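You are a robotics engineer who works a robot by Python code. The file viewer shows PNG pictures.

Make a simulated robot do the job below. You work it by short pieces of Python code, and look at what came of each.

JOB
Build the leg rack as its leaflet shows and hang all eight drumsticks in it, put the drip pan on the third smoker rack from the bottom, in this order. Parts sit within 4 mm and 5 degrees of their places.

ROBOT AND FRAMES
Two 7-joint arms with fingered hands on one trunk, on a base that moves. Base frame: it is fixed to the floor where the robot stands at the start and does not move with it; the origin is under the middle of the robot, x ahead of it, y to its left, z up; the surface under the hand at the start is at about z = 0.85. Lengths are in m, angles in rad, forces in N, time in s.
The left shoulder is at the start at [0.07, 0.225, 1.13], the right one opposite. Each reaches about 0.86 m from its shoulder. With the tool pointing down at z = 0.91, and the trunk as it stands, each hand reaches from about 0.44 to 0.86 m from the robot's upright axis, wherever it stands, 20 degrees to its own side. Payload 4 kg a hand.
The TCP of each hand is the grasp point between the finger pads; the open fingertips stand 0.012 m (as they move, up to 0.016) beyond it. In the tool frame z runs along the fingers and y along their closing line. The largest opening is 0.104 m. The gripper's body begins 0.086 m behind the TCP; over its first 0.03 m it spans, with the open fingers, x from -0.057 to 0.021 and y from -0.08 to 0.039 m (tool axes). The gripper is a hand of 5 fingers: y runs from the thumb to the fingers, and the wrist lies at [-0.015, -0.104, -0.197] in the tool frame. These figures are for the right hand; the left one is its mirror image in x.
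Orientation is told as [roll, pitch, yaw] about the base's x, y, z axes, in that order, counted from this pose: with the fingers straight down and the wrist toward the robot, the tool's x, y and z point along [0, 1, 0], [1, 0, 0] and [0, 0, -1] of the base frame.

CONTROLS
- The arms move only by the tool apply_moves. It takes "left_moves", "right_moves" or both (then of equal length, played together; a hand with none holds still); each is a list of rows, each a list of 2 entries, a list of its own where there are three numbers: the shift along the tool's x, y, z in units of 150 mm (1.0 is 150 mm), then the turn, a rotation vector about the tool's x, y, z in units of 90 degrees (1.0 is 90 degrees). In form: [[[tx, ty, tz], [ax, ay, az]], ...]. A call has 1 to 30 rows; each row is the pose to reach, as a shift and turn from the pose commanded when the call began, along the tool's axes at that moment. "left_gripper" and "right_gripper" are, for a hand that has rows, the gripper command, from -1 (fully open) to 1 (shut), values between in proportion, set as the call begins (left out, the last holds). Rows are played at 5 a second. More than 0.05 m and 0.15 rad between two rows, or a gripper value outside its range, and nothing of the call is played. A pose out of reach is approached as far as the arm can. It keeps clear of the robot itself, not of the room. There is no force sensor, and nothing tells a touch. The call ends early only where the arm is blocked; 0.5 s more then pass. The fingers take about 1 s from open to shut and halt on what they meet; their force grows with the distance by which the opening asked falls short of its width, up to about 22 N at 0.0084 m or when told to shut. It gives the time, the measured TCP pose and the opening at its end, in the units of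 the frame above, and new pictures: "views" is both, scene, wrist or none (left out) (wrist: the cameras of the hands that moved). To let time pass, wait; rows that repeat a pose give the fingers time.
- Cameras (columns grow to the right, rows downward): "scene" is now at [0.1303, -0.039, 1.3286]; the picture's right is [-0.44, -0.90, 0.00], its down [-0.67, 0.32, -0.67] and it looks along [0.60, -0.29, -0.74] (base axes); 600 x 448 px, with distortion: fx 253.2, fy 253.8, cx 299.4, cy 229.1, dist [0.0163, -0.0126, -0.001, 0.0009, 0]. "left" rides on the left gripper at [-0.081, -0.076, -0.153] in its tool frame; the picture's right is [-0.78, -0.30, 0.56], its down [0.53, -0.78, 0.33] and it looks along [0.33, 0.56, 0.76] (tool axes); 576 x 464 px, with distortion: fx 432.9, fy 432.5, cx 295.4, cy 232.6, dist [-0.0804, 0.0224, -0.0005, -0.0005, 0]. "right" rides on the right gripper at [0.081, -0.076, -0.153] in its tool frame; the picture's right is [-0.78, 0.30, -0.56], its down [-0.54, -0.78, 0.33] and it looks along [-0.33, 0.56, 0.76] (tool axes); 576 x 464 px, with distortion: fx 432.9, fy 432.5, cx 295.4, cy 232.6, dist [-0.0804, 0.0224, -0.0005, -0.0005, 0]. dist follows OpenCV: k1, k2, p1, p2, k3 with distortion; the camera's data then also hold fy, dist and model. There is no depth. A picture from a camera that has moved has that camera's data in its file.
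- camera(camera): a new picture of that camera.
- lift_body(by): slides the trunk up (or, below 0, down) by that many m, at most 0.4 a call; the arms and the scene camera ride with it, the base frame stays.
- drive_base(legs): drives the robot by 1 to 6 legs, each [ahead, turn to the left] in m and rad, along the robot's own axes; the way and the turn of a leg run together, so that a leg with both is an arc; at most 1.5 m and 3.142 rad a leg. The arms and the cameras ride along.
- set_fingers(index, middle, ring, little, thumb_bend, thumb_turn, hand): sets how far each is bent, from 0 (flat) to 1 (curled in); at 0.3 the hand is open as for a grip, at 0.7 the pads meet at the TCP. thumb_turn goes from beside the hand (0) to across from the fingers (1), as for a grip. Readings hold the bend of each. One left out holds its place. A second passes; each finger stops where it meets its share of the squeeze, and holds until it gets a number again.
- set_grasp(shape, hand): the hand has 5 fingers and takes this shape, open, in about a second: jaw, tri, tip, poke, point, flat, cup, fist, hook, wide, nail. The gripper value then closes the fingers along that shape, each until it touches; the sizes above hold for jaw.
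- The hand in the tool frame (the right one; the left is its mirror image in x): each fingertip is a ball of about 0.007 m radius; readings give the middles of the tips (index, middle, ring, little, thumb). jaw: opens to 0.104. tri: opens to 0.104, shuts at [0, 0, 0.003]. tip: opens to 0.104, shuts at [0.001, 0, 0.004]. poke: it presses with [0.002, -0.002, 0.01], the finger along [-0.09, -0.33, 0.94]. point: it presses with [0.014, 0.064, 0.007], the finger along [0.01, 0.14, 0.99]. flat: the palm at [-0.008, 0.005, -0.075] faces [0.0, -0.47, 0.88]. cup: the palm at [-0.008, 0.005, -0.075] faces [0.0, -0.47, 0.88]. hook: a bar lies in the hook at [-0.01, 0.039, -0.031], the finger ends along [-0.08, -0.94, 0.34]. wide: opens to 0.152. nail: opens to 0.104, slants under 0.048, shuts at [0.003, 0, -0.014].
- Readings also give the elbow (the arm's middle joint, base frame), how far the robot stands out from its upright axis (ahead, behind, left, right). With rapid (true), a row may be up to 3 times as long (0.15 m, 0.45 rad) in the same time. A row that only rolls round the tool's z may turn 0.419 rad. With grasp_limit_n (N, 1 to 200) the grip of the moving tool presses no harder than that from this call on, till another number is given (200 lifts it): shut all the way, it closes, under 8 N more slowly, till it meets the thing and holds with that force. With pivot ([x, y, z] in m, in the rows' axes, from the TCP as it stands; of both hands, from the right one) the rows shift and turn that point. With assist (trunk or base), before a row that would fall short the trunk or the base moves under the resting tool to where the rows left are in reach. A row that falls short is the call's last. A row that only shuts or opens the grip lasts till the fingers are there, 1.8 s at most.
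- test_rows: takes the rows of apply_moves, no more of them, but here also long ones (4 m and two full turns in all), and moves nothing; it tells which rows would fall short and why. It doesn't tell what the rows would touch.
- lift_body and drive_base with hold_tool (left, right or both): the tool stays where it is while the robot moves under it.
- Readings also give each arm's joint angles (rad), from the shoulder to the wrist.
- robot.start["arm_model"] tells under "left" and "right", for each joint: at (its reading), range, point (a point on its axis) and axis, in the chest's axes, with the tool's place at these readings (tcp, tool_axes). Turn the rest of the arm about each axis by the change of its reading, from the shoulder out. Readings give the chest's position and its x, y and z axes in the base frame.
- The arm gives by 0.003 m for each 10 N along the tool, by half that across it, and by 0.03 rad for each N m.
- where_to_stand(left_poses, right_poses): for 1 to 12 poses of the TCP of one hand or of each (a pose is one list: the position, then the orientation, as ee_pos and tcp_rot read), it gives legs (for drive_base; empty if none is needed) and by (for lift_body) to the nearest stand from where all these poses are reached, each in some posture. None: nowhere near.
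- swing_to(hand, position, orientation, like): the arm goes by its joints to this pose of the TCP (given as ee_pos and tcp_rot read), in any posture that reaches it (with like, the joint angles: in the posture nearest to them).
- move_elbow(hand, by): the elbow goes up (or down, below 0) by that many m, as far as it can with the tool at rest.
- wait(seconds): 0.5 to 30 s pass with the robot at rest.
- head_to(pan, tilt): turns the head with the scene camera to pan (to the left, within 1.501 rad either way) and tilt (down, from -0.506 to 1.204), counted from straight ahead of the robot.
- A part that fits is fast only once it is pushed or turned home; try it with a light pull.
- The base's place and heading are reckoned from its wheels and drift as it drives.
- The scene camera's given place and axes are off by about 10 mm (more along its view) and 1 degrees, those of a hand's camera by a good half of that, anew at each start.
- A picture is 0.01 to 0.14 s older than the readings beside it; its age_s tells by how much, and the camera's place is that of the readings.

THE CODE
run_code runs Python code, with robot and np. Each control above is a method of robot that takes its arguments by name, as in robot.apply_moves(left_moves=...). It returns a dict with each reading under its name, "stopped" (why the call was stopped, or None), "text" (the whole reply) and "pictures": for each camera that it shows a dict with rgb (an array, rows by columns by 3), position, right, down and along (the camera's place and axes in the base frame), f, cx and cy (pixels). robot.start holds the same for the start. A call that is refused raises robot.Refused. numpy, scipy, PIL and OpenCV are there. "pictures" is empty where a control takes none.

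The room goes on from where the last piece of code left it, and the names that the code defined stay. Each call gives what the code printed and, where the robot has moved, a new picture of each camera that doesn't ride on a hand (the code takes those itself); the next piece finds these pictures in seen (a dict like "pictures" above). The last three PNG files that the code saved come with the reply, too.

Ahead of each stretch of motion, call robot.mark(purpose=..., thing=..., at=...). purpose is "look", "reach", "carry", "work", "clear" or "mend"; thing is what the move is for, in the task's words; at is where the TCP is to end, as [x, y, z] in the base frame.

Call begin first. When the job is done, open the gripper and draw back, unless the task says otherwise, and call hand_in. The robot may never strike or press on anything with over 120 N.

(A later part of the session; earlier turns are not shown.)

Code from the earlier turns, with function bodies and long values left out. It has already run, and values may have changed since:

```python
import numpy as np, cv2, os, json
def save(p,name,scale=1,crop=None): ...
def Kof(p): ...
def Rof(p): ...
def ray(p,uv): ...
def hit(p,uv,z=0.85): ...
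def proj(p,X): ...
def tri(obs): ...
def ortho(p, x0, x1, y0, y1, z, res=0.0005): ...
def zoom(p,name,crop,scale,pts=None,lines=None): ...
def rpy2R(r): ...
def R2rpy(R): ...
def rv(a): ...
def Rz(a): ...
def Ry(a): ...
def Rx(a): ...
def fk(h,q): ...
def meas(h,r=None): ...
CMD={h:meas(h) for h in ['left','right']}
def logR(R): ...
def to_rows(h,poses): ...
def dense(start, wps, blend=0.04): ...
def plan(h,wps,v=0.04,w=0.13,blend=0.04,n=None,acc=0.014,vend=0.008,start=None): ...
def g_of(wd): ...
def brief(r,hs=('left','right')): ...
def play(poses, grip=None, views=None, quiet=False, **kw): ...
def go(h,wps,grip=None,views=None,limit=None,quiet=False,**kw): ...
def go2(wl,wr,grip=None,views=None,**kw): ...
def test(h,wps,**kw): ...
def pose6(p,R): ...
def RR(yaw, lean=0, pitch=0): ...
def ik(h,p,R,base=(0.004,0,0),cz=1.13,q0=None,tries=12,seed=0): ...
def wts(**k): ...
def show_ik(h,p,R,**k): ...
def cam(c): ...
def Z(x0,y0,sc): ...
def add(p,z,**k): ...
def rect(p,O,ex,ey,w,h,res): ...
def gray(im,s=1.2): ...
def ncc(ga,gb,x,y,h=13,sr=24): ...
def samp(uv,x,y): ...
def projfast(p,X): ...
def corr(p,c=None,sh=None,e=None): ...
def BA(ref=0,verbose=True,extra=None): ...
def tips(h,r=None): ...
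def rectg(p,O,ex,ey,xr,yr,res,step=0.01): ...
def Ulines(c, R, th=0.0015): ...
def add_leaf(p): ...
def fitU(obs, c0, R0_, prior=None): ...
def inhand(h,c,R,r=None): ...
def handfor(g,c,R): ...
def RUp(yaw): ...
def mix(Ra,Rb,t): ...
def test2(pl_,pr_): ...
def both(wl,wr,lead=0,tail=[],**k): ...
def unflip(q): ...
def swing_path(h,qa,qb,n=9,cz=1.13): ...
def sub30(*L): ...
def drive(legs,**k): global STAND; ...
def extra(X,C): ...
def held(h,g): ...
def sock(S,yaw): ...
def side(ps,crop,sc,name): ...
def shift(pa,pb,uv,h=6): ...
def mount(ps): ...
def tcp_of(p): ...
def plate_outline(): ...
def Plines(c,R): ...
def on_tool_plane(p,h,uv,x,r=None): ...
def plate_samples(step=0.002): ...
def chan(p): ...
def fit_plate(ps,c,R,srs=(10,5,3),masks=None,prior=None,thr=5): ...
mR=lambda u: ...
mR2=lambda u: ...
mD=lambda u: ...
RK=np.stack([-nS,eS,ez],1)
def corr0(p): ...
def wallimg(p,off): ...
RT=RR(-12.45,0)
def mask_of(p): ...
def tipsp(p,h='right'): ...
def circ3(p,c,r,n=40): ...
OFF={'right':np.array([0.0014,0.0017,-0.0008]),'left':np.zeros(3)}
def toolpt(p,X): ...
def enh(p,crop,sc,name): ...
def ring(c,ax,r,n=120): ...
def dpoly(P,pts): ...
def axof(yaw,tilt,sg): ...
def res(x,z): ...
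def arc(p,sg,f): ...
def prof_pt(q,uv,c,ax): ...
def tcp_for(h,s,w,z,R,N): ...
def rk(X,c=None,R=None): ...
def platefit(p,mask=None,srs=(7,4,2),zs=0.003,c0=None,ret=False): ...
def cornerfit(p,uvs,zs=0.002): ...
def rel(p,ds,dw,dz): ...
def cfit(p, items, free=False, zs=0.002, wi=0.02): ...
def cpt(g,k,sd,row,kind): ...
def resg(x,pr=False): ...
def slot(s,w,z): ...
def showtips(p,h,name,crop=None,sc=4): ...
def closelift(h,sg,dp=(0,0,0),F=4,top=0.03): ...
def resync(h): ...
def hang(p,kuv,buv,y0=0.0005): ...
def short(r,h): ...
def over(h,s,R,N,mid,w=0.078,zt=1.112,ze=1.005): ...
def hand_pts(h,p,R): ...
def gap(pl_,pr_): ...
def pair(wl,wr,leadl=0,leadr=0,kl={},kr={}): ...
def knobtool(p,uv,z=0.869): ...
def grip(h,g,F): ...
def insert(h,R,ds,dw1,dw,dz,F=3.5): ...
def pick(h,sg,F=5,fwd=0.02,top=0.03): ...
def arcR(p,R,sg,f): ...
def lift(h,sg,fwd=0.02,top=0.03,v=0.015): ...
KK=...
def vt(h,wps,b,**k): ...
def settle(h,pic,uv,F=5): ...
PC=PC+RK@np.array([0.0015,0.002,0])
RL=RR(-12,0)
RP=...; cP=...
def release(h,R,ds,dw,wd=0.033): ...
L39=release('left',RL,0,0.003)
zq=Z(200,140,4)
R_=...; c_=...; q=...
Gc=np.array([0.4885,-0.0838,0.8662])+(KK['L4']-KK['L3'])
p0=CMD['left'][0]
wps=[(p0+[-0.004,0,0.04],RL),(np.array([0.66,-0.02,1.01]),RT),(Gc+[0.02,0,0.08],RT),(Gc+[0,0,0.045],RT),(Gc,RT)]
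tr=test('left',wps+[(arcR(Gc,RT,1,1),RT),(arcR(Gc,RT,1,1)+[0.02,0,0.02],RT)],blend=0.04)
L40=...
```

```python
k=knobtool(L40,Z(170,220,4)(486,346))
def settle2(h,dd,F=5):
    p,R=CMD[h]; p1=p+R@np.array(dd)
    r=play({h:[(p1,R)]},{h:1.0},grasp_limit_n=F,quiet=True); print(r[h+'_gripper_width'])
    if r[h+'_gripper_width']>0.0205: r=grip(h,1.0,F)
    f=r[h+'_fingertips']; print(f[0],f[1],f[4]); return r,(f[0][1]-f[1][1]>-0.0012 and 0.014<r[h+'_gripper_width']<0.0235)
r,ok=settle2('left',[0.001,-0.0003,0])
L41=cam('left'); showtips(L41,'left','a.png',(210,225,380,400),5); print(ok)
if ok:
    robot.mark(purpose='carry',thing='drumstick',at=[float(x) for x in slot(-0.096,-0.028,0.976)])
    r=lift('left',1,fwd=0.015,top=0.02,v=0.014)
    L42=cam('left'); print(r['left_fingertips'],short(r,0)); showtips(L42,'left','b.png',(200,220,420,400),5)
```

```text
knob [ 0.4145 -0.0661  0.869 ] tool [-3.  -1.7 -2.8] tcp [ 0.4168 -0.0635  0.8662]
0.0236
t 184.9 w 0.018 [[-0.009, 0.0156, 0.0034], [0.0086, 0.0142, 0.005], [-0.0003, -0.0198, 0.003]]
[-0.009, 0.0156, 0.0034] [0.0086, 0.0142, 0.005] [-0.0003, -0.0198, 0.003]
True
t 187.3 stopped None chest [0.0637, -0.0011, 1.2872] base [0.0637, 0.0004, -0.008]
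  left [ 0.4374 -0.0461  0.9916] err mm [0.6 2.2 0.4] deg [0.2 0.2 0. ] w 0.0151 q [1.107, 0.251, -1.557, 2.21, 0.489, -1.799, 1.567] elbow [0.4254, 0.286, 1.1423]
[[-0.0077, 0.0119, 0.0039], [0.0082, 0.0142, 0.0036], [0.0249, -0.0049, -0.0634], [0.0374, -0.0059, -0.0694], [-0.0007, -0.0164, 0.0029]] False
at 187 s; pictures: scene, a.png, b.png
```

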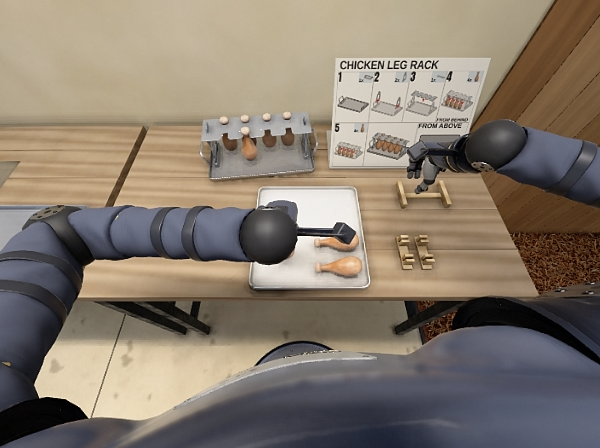

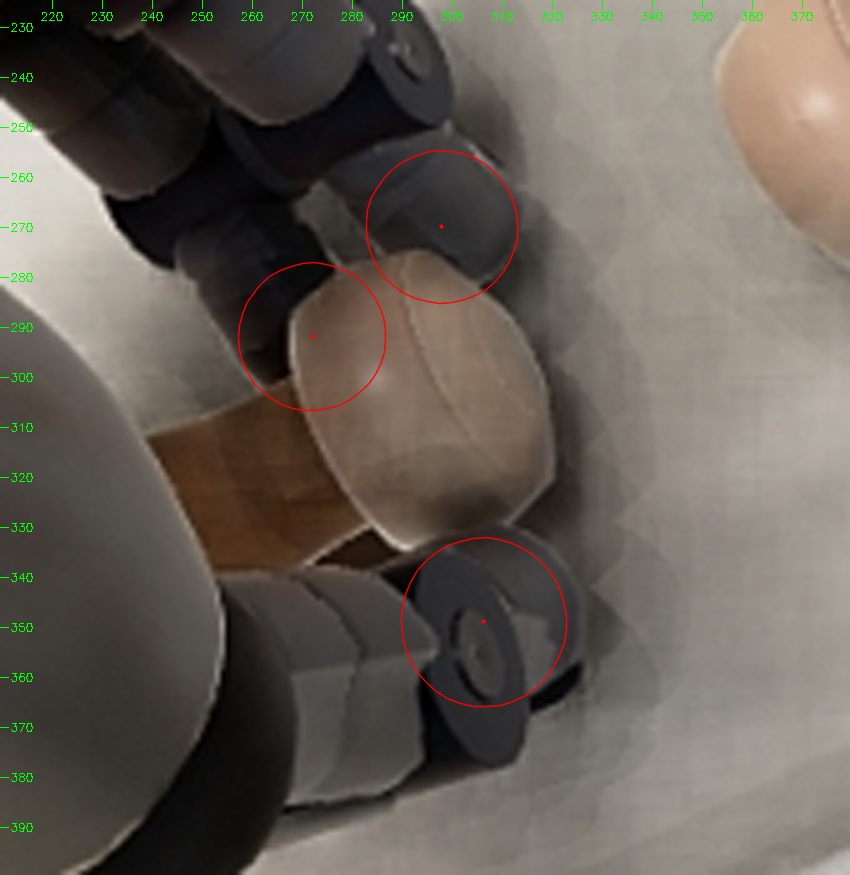

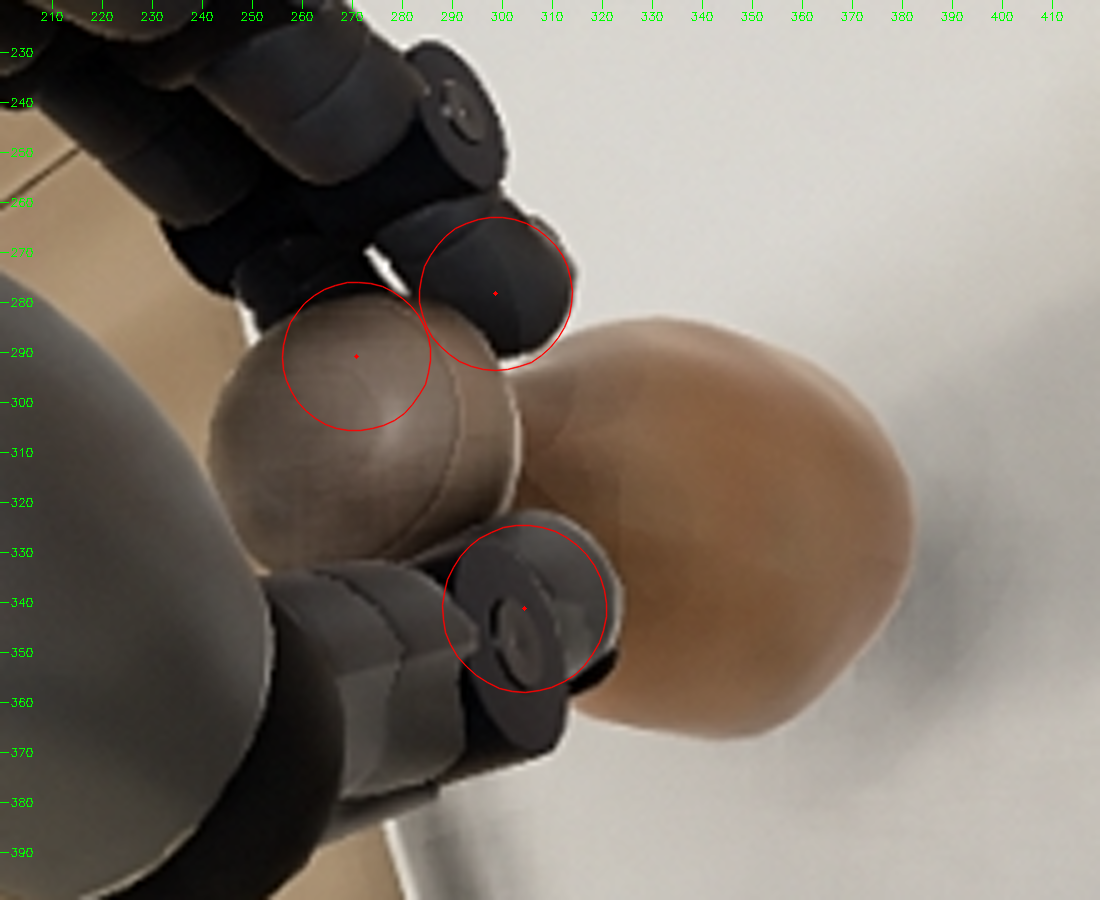

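```python
z5=Z(200,220,5)
K,u,N6=hang(L42,z5(365,443),z5(697,528),y0=-0.001)
OFF['left']=np.array([-0.0005,0.003,0.0017]); PC=PC+RK@np.array([0.0003,0.0008,0])
s0=-0.096; p0=CMD['left'][0]
wps=[(p0+[0.05,0.015,0.02],RT),(tcp_for('left',s0,-0.086,1.005,RL,N6*[1,1,0]),RL)]
tr=test('left',wps+[(tcp_for('left',s0,-0.062,0.975,RL,N6*[1,1,0]),RL),(tcp_for('left',s0,-0.024,0.975,RL,N6*[1,1,0]),RL)],v=0.03,blend=0.04)
if 'every row' in tr['text']:
    r=go('left',wps,v=0.033,blend=0.04,limit=3)
    L43=cam('left'); P38=cam('scene'); print(r['left_fingertips'],short(r,'left'))
    zoom(corr0(L43),'a.png',(196,20,576,384),3,lines=Plines(PC,RK))
```

```text
knob [ 2.6 -1.  -8.6] body [ 8.9  7.7 66.6] tilt x,y [4.8 6.6] neck [ 4.4  1.5 12.7]
left 17 rows: every row is in reach
left fingertips at the last pose, as now bent (base frame): [[0.853, 0.056, 0.971], [0.859, 0.071, 0.97], [0.844, 0.092, 1.038], [0.846, 0.104, 1.043], [0.827, 0.07, 0.971]]
t 190.4 stopped None chest [0.0648, -0.0013, 1.2879] base [0.0637, 0.0004, -0.006]
  left [0.7819 0.073  1.0023] err mm [-0.9  4.7 -1. ] deg [-0.3  0.1  0.1] w 0.0162 q [1.297, 0.323, -1.34, 1.107, 0.904, -1.037, 0.654] elbow [0.4442, 0.3094, 1.203]
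[[-0.0082, 0.0124, 0.0027], [0.009, 0.0138, 0.0035], [0.025, -0.0059, -0.0609], [0.0371, -0.0068, -0.0676], [-0.0007, -0.0164, 0.0029]] False
at 190 s; pictures: scene, a.png
```

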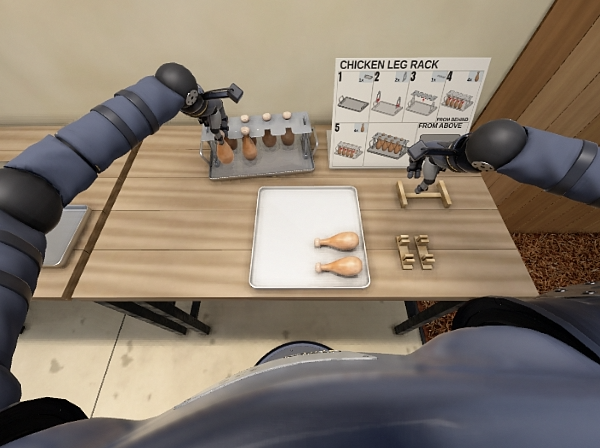

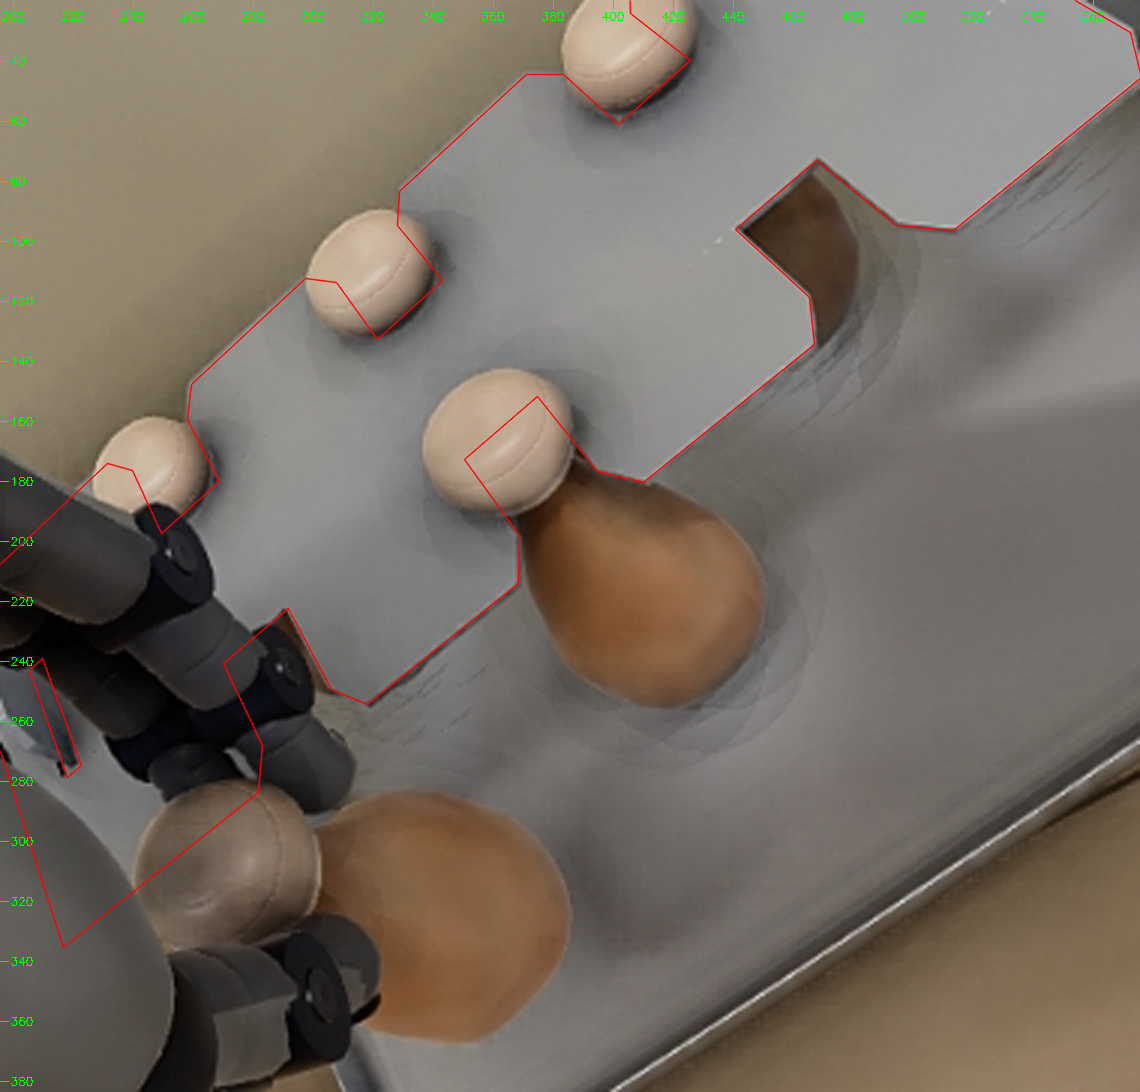

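```python
zq=Z(196,20,3)
q,cP,RP=cornerfit(L43,[zq(*p) for p in [(817,158),(737,229),(953,228),(814,344),(644,480),(287,606),(368,702),(189,383),(398,190),(526,72),(809,296)]])
K,u,N6=hang(L43,zq(228,868),zq(443,917),y0=-0.001)
t,R=tcp_of(L43); print('tcp',rk(t,cP,RP),'tips',[rk(x,cP,RP) for x in tipsp(L43,'left')[[0,1,4]]],'neck',rk(t+R@N6,cP,RP),'knob',rk(t+R@K,cP,RP))
for uv in ((498,442),(371,272),(629,45)): print(rk(hit(q,zq(*uv),cP[2]+0.0065),cP,RP))
```

```text
shift [ 0.2 -0.   0.3] yaw -0.04 rms 0.3
knob [ 3.3 -1.  -8.5] body [ 6.6  6.5 67.1] tilt x,y [2.5 5.7] neck [ 4.2  1.1 12.7]
tcp [-92.7 -88.9  40.5] tips [array([-83.2, -77.5,  37.8]), array([-100.1,  -74.2,   36.9]), array([ -93.8, -105.3,   37.6])] neck [-96.7 -87.3  27.8] knob [-96.1 -89.5  49. ]
[-33.5 -27.7   6.5]
[-33.2  29.1   6.5]
[33.8 27.6  6.5]
at 190 s; pictures: none, as the robot has not moved
```

```python
L44,Pa,Pb=insert('left',RL,0.0004,0.022,0.0592,-0.0285,F=3)
t,R=tcp_of(L44); n=rk(t+R@N6,cP,RP); print('neck',n,'tcp',rk(t,cP,RP))
zoom(corr0(L44),'a.png',(200,140,480,424),4,lines=Plines(cP,RP))
sh=[shift(Pa,Pb,uv) for uv in ((311,132),(313,168),(330,167))]; print(sh)
if n[1]>-31.5 and np.abs(sh[1]-sh[2]).max()<0.5:
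    L45=release('left',RL,-0.001,0.0022)
    zoom(corr0(L45),'b.png',(200,140,480,424),4,lines=Plines(cP,RP))
```

```text
t 192.2 stopped None chest [0.0645, -0.0017, 1.2879] base [0.0637, 0.0004, -0.006]
  left [0.8417 0.0657 0.976 ] err mm [-0.   3.4  1.2] deg [-0.3  0.1  0.1] w 0.0162 q [1.316, 0.049, -1.276, 0.51, 1.021, -0.857, 0.314] elbow [0.4554, 0.2167, 1.2079]
[[-0.0082, 0.0124, 0.0027], [0.0089, 0.0125, 0.004], [-0.0007, -0.0164, 0.0029]] False
neck [-97.4 -27.1   1.2] tcp [-93.4 -28.6  13.9]
[array([-0.12, -0.04]), array([-0.08, -0.01]), array([ 0.04, -0.14])]
t 193.9 w 0.0331 [[-0.0094, 0.0241, 0.0048], [0.0088, 0.0245, 0.0039], [-0.0004, -0.025, 0.0026]]
t 193.9 stopped None chest [0.0645, -0.0014, 1.288] base [0.0637, 0.0004, -0.008]
  left [0.844  0.0682 0.9765] err mm [-0.   5.1  1.7] deg [-0.2 -0.1  0.1] w 0.0331 q [1.318, 0.037, -1.271, 0.48, 1.026, -0.848, 0.295] elbow [0.4585, 0.2138, 1.2104]
at 194 s; pictures: scene, a.png, b.png
```

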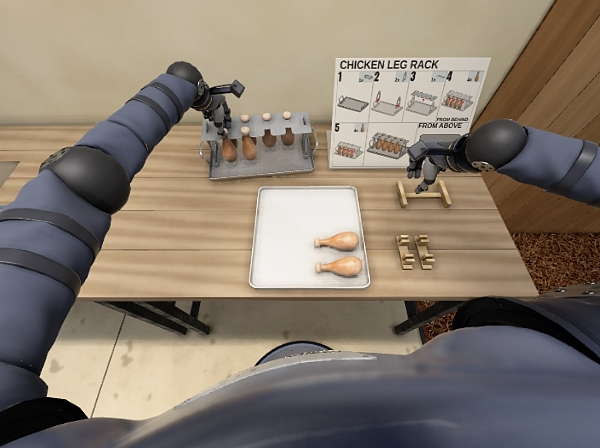

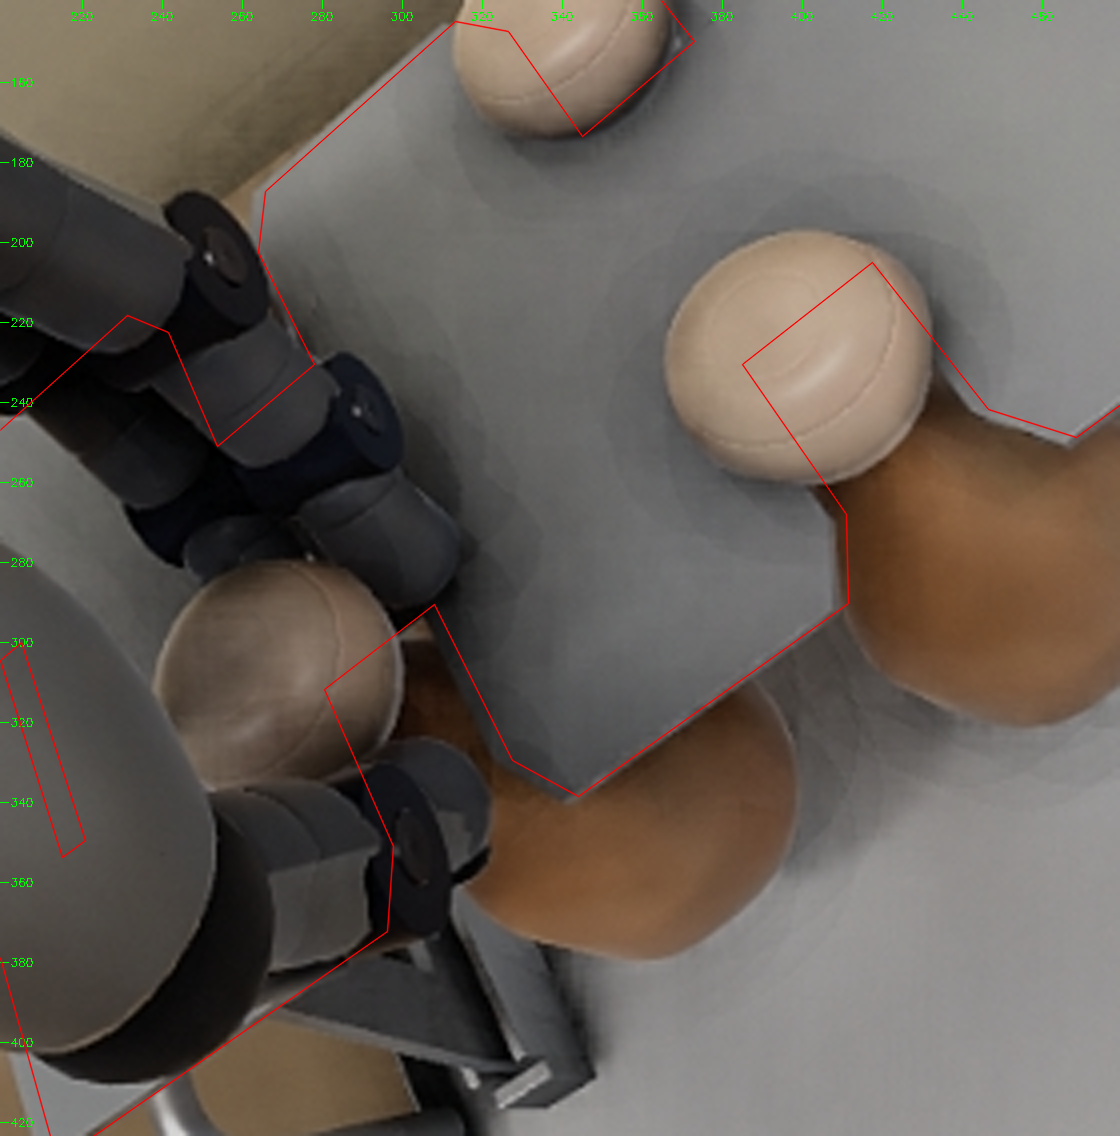

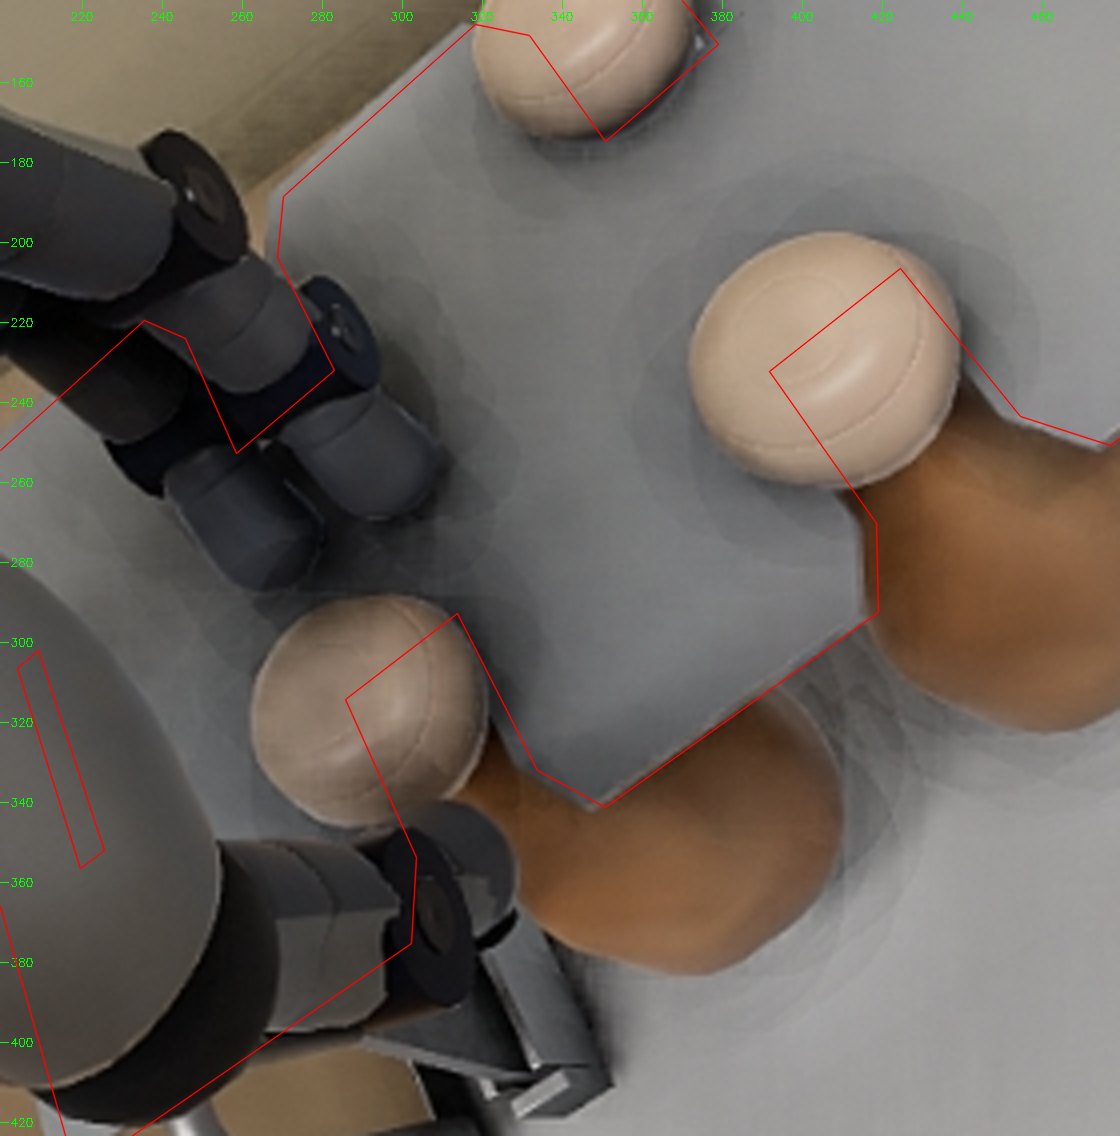

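```python
zq=Z(200,140,4)
q,c_,R_=cornerfit(L45,[zq(*p) for p in [(858,521),(862,612),(589,806),(524,770),(1003,417),(1096,447),(270,197),(463,24)]])
print(rk(hit(q,zq(371,712),c_[2]+0.0065),c_,R_), rk(hit(q,zq(826,360),c_[2]+0.0065),c_,R_))
Gc=np.array([0.4748,-0.1291,0.868]); p0=CMD['left'][0]
wl=[(p0+[-0.003,0,0.045],RL),(np.array([0.74,0.13,1.04]),RR(-8)),(np.array([0.58,0.24,1.03]),RR(0))]
wr=[(Gc+[0.0,-0.04,0.10],RT),(Gc+[0,0,0.05],RT),(Gc,RT)]
pl_,pr_=pair(wl,wr,leadr=2,kl=dict(blend=0.04),kr=dict(blend=0.04,v=0.035))
g=gap(pl_,pr_); print(g); test2(pl_,pr_)
test('right',wr+[(arcR(Gc,RT,-1,1),RT),(arcR(Gc,RT,-1,1)+[0.02,0,0.02],RT)],blend=0.04)
if min(g)>0.15:
    robot.mark(purpose='reach',thing='drumstick',at=[float(x) for x in Gc])
    r=play({'left':pl_,'right':pr_},{'right':g_of(0.038)},grasp_limit_n=9); print(short(r,0))
    R58=cam('right'); showtips(R58,'right','a.png'); print(r['right_fingertips'])
```

```text
shift [-1.1  0.7  1.1] yaw -0.03 rms 0.35
[-97.8 -28.3   6.5] [-33.3 -28.    6.5]
[0.406, 0.402, 0.386, 0.363, 0.339, 0.316, 0.293, 0.272, 0.252, 0.242, 0.241, 0.25, 0.26, 0.266]
14 ['every row is in reach']
right 14 rows: every row is in reach
right fingertips at the last pose, as now bent (base frame): [[0.515, -0.142, 0.988], [0.511, -0.16, 0.988], [0.479, -0.169, 1.048], [0.475, -0.18, 1.054], [0.467, -0.141, 0.989]]
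t 197.2 stopped None chest [0.0647, -0.0003, 1.2847] base [0.0637, 0.0004, -0.006]
  left [0.5792 0.2443 1.0337] err mm [-0.8  4.3  3.7] deg [0.1 0.3 0.1] w 0.0331 q [1.159, 1.105, -1.279, 2.126, 0.819, -1.265, 1.079] elbow [0.2898, 0.5097, 1.2234]
  right [ 0.4759 -0.1274  0.8656] err mm [ 1.1  1.7 -2.4] deg [-0.3  0.1  0. ] w 0.0375 q [0.37, 0.602, -1.068, 2.138, -0.017, -1.607, 1.326] elbow [0.2452, -0.3995, 1.0267]
False
[[0.0084, 0.0261, 0.0038], [-0.0091, 0.0259, 0.0036], [-0.025, -0.0068, -0.0562], [-0.0372, -0.0076, -0.0625], [0.0, -0.0256, 0.0026]]
at 197 s; pictures: scene, a.png
```

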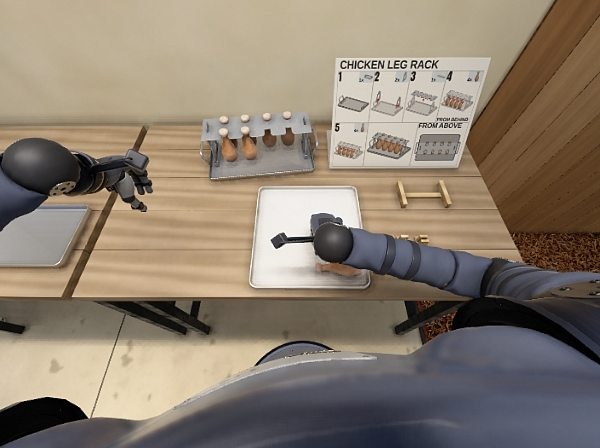

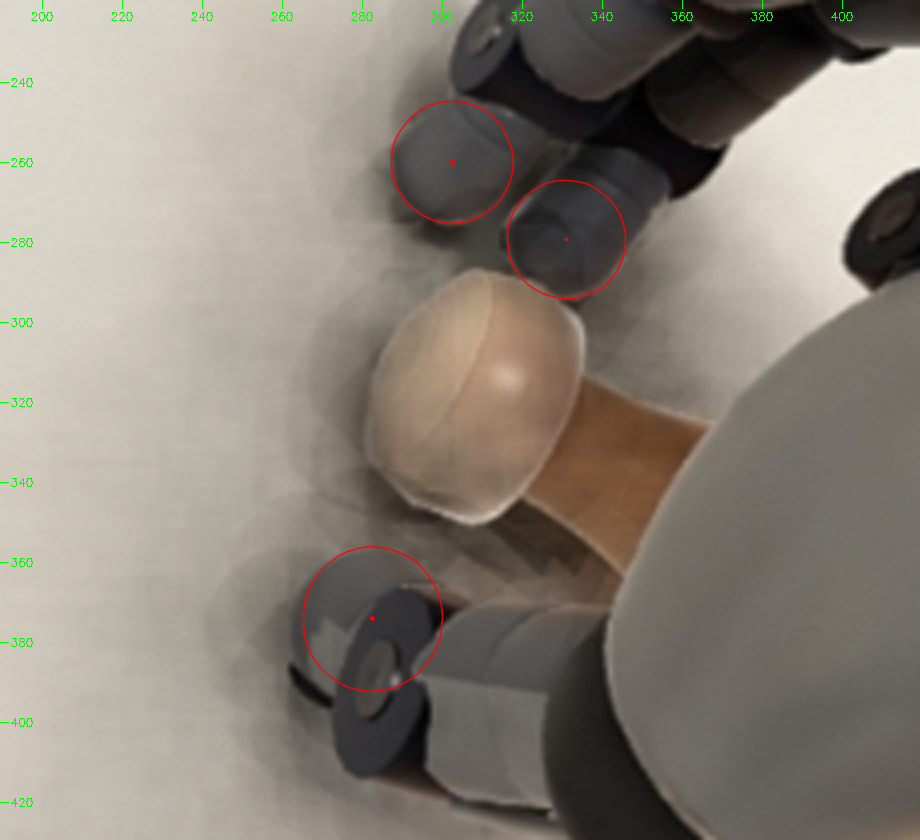

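```python
k=knobtool(R58,Z(190,220,4)(476,397))
r,ok=settle2('right',[-0.002,0.0,-0.0003])
R59=cam('right'); showtips(R59,'right','a.png',(220,235,390,410),5); print(ok)
if ok:
    robot.mark(purpose='carry',thing='drumstick',at=[float(x) for x in slot(0.032,-0.028,0.976)])
    r=lift('right',-1,fwd=0.02,top=0.02,v=0.014)
    R60=cam('right'); print(r['right_fingertips'],short(r,0)); showtips(R60,'right','b.png',(180,230,400,400),5)
```

```text
knob [ 0.4742 -0.1263  0.869 ] tool [ 0.1 -1.7 -3.6] tcp [ 0.4758 -0.1267  0.8654]
0.0247
t 198.6 w 0.0205 [[0.0086, 0.0142, 0.0035], [-0.0079, 0.0157, 0.0032], [-0.0004, -0.0196, 0.0026]]
[0.0086, 0.0142, 0.0035] [-0.0079, 0.0157, 0.0032] [-0.0004, -0.0196, 0.0026]
False
at 199 s; pictures: scene, a.png
```

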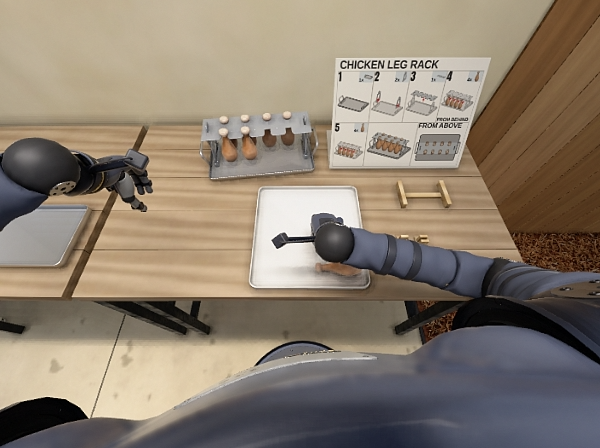

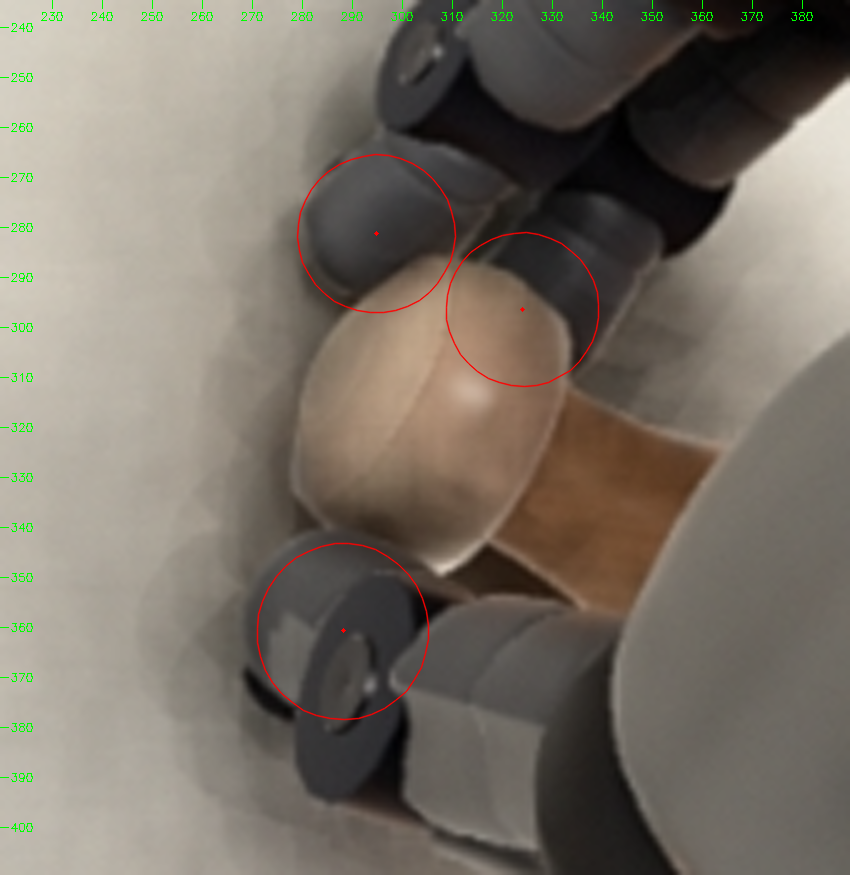

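```python
robot.mark(purpose='carry',thing='drumstick',at=[float(x) for x in slot(0.032,-0.028,0.976)])
p1=CMD['right'][0].copy()
r=go('right',[(arcR(p1,RT,-1,f),RT) for f in (0.25,0.5,0.75)],v=0.014,vend=0.012)
R60=cam('right'); print(r['right_fingertips'],short(r,0)); showtips(R60,'right','b.png',(180,230,400,400),5)
```

```text
t 200.3 stopped None chest [0.065, -0.0005, 1.2845] base [0.0637, 0.0004, -0.008]
  right [ 0.4731 -0.14    0.945 ] err mm [ 1.2  2.  -2. ] deg [-0.2  0.   0. ] w 0.0158 q [0.459, 0.627, -0.972, 2.325, 0.126, -1.813, 1.267] elbow [0.2636, -0.4076, 1.0419]
[[0.008, 0.0119, 0.0041], [-0.009, 0.0139, 0.0037], [-0.0251, -0.0051, -0.0647], [-0.0371, -0.0063, -0.069], [0.0013, -0.0156, 0.0023]] False
at 200 s; pictures: scene, b.png
```

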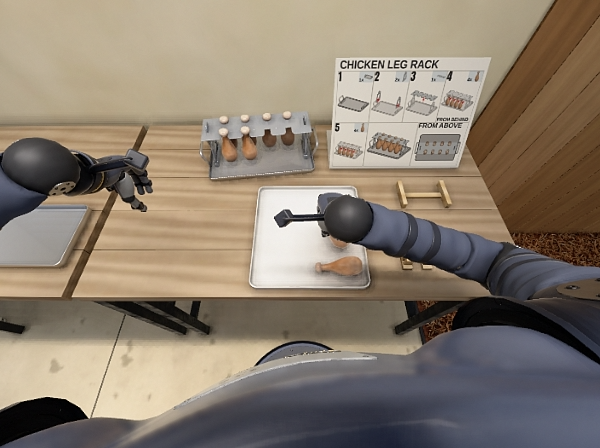

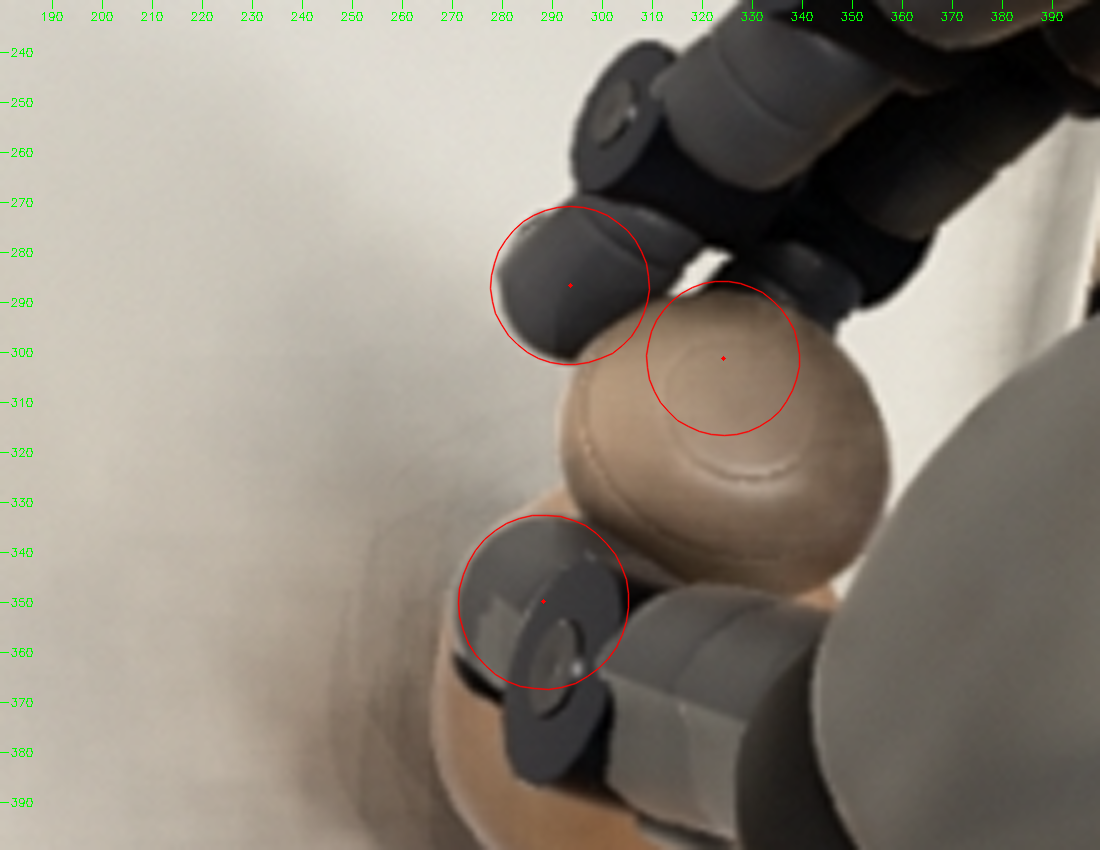

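```python
OFF['right']=np.array([0.0012,0.0015,-0.0015]); s0=0.032; N7=np.array([-0.004,0.003,0]); RB=RR(3,0)
pe=arcR(p1,RT,-1,1)
wps=[(pe,RT),(pe+[0.008,0,0.02],RT),(pe+[0.07,0.015,0.035],mix(RT,RB,0.2)),(tcp_for('right',s0,-0.087,1.005,RB,N7),RB)]
tr=test('right',wps+[(tcp_for('right',s0,-0.062,0.975,RB,N7),RB),(tcp_for('right',s0,-0.023,0.975,RB,N7),RB)],v=0.03,blend=0.03)
if 'every row' in tr['text']:
    ps=plan('right',wps[:2],v=0.012,vend=0.012,blend=0.02); ps+=plan('right',wps[2:],v=0.033,blend=0.04,start=ps[-1],acc=0.008)
    r=play({'right':ps},grasp_limit_n=3.2)
    R61=cam('right'); P39=cam('scene'); print(r['right_fingertips'],short(r,0))
    zoom(corr0(R61),'a.png',(0,30,380,394),3,lines=Plines(PC,RK))
```

```text
right 16 rows: every row is in reach
right fingertips at the last pose, as now bent (base frame): [[0.843, -0.045, 0.971], [0.846, -0.062, 0.971], [0.828, -0.079, 1.039], [0.827, -0.091, 1.044], [0.815, -0.053, 0.973]]
t 204.3 stopped None chest [0.0651, -0.001, 1.2841] base [0.0637, 0.0004, -0.008]
  right [ 0.768  -0.0487  1.0047] err mm [ 0.8  1.  -1.8] deg [-0.3  0.1 -0.1] w 0.0105 q [1.07, 0.138, -0.895, 1.138, 0.445, -1.314, 0.67] elbow [0.4285, -0.2593, 1.1369]
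[[0.0074, 0.0087, 0.0034], [-0.0091, 0.0119, 0.004], [-0.0252, -0.0047, -0.0608], [-0.0352, -0.0074, -0.067], [-0.0006, -0.014, 0.0028]] False
at 204 s; pictures: scene, a.png
```

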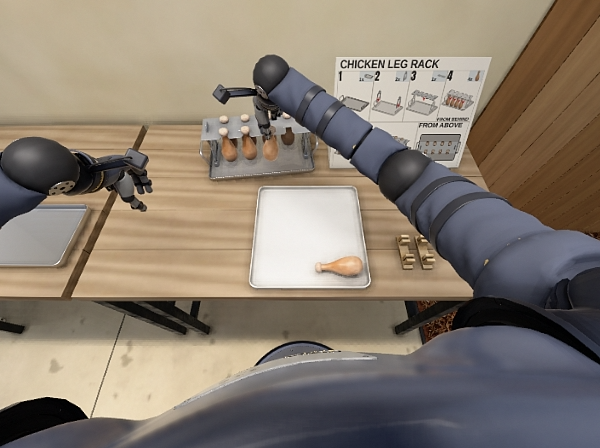

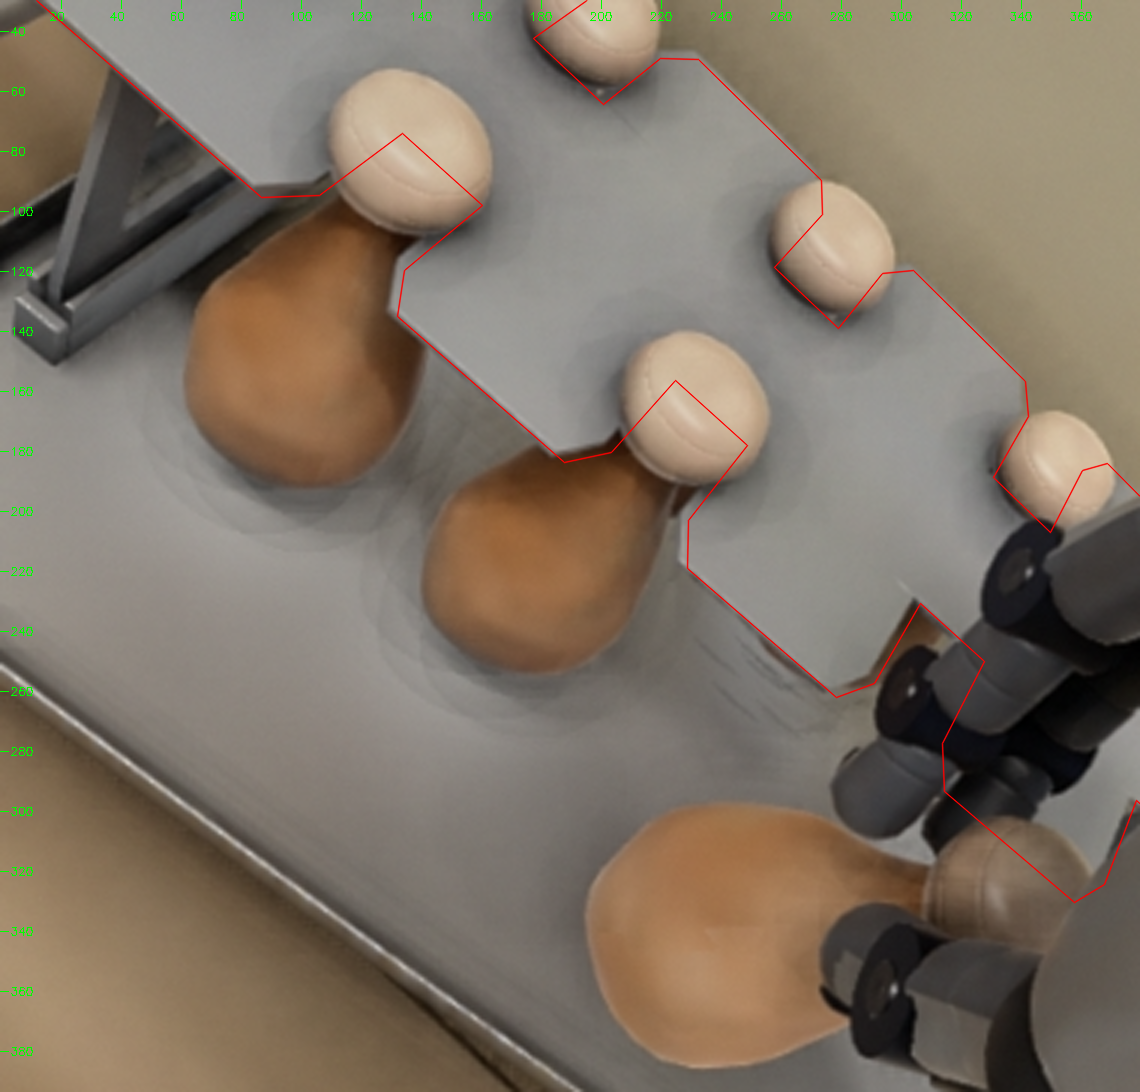

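```python
R62=cam('right'); P40=cam('scene'); L46=cam('left')
showtips(R62,'right','a.png',(190,240,390,400),6)
zoom(corr0(P40),'b.png',(235,95,305,170),14,pts=tipsp(R62)[[0,1,4]])
side([R61,R62],(260,260,380,380),6,'c.png')
```

```text
at 204 s; pictures: a.png, b.png, c.png
```

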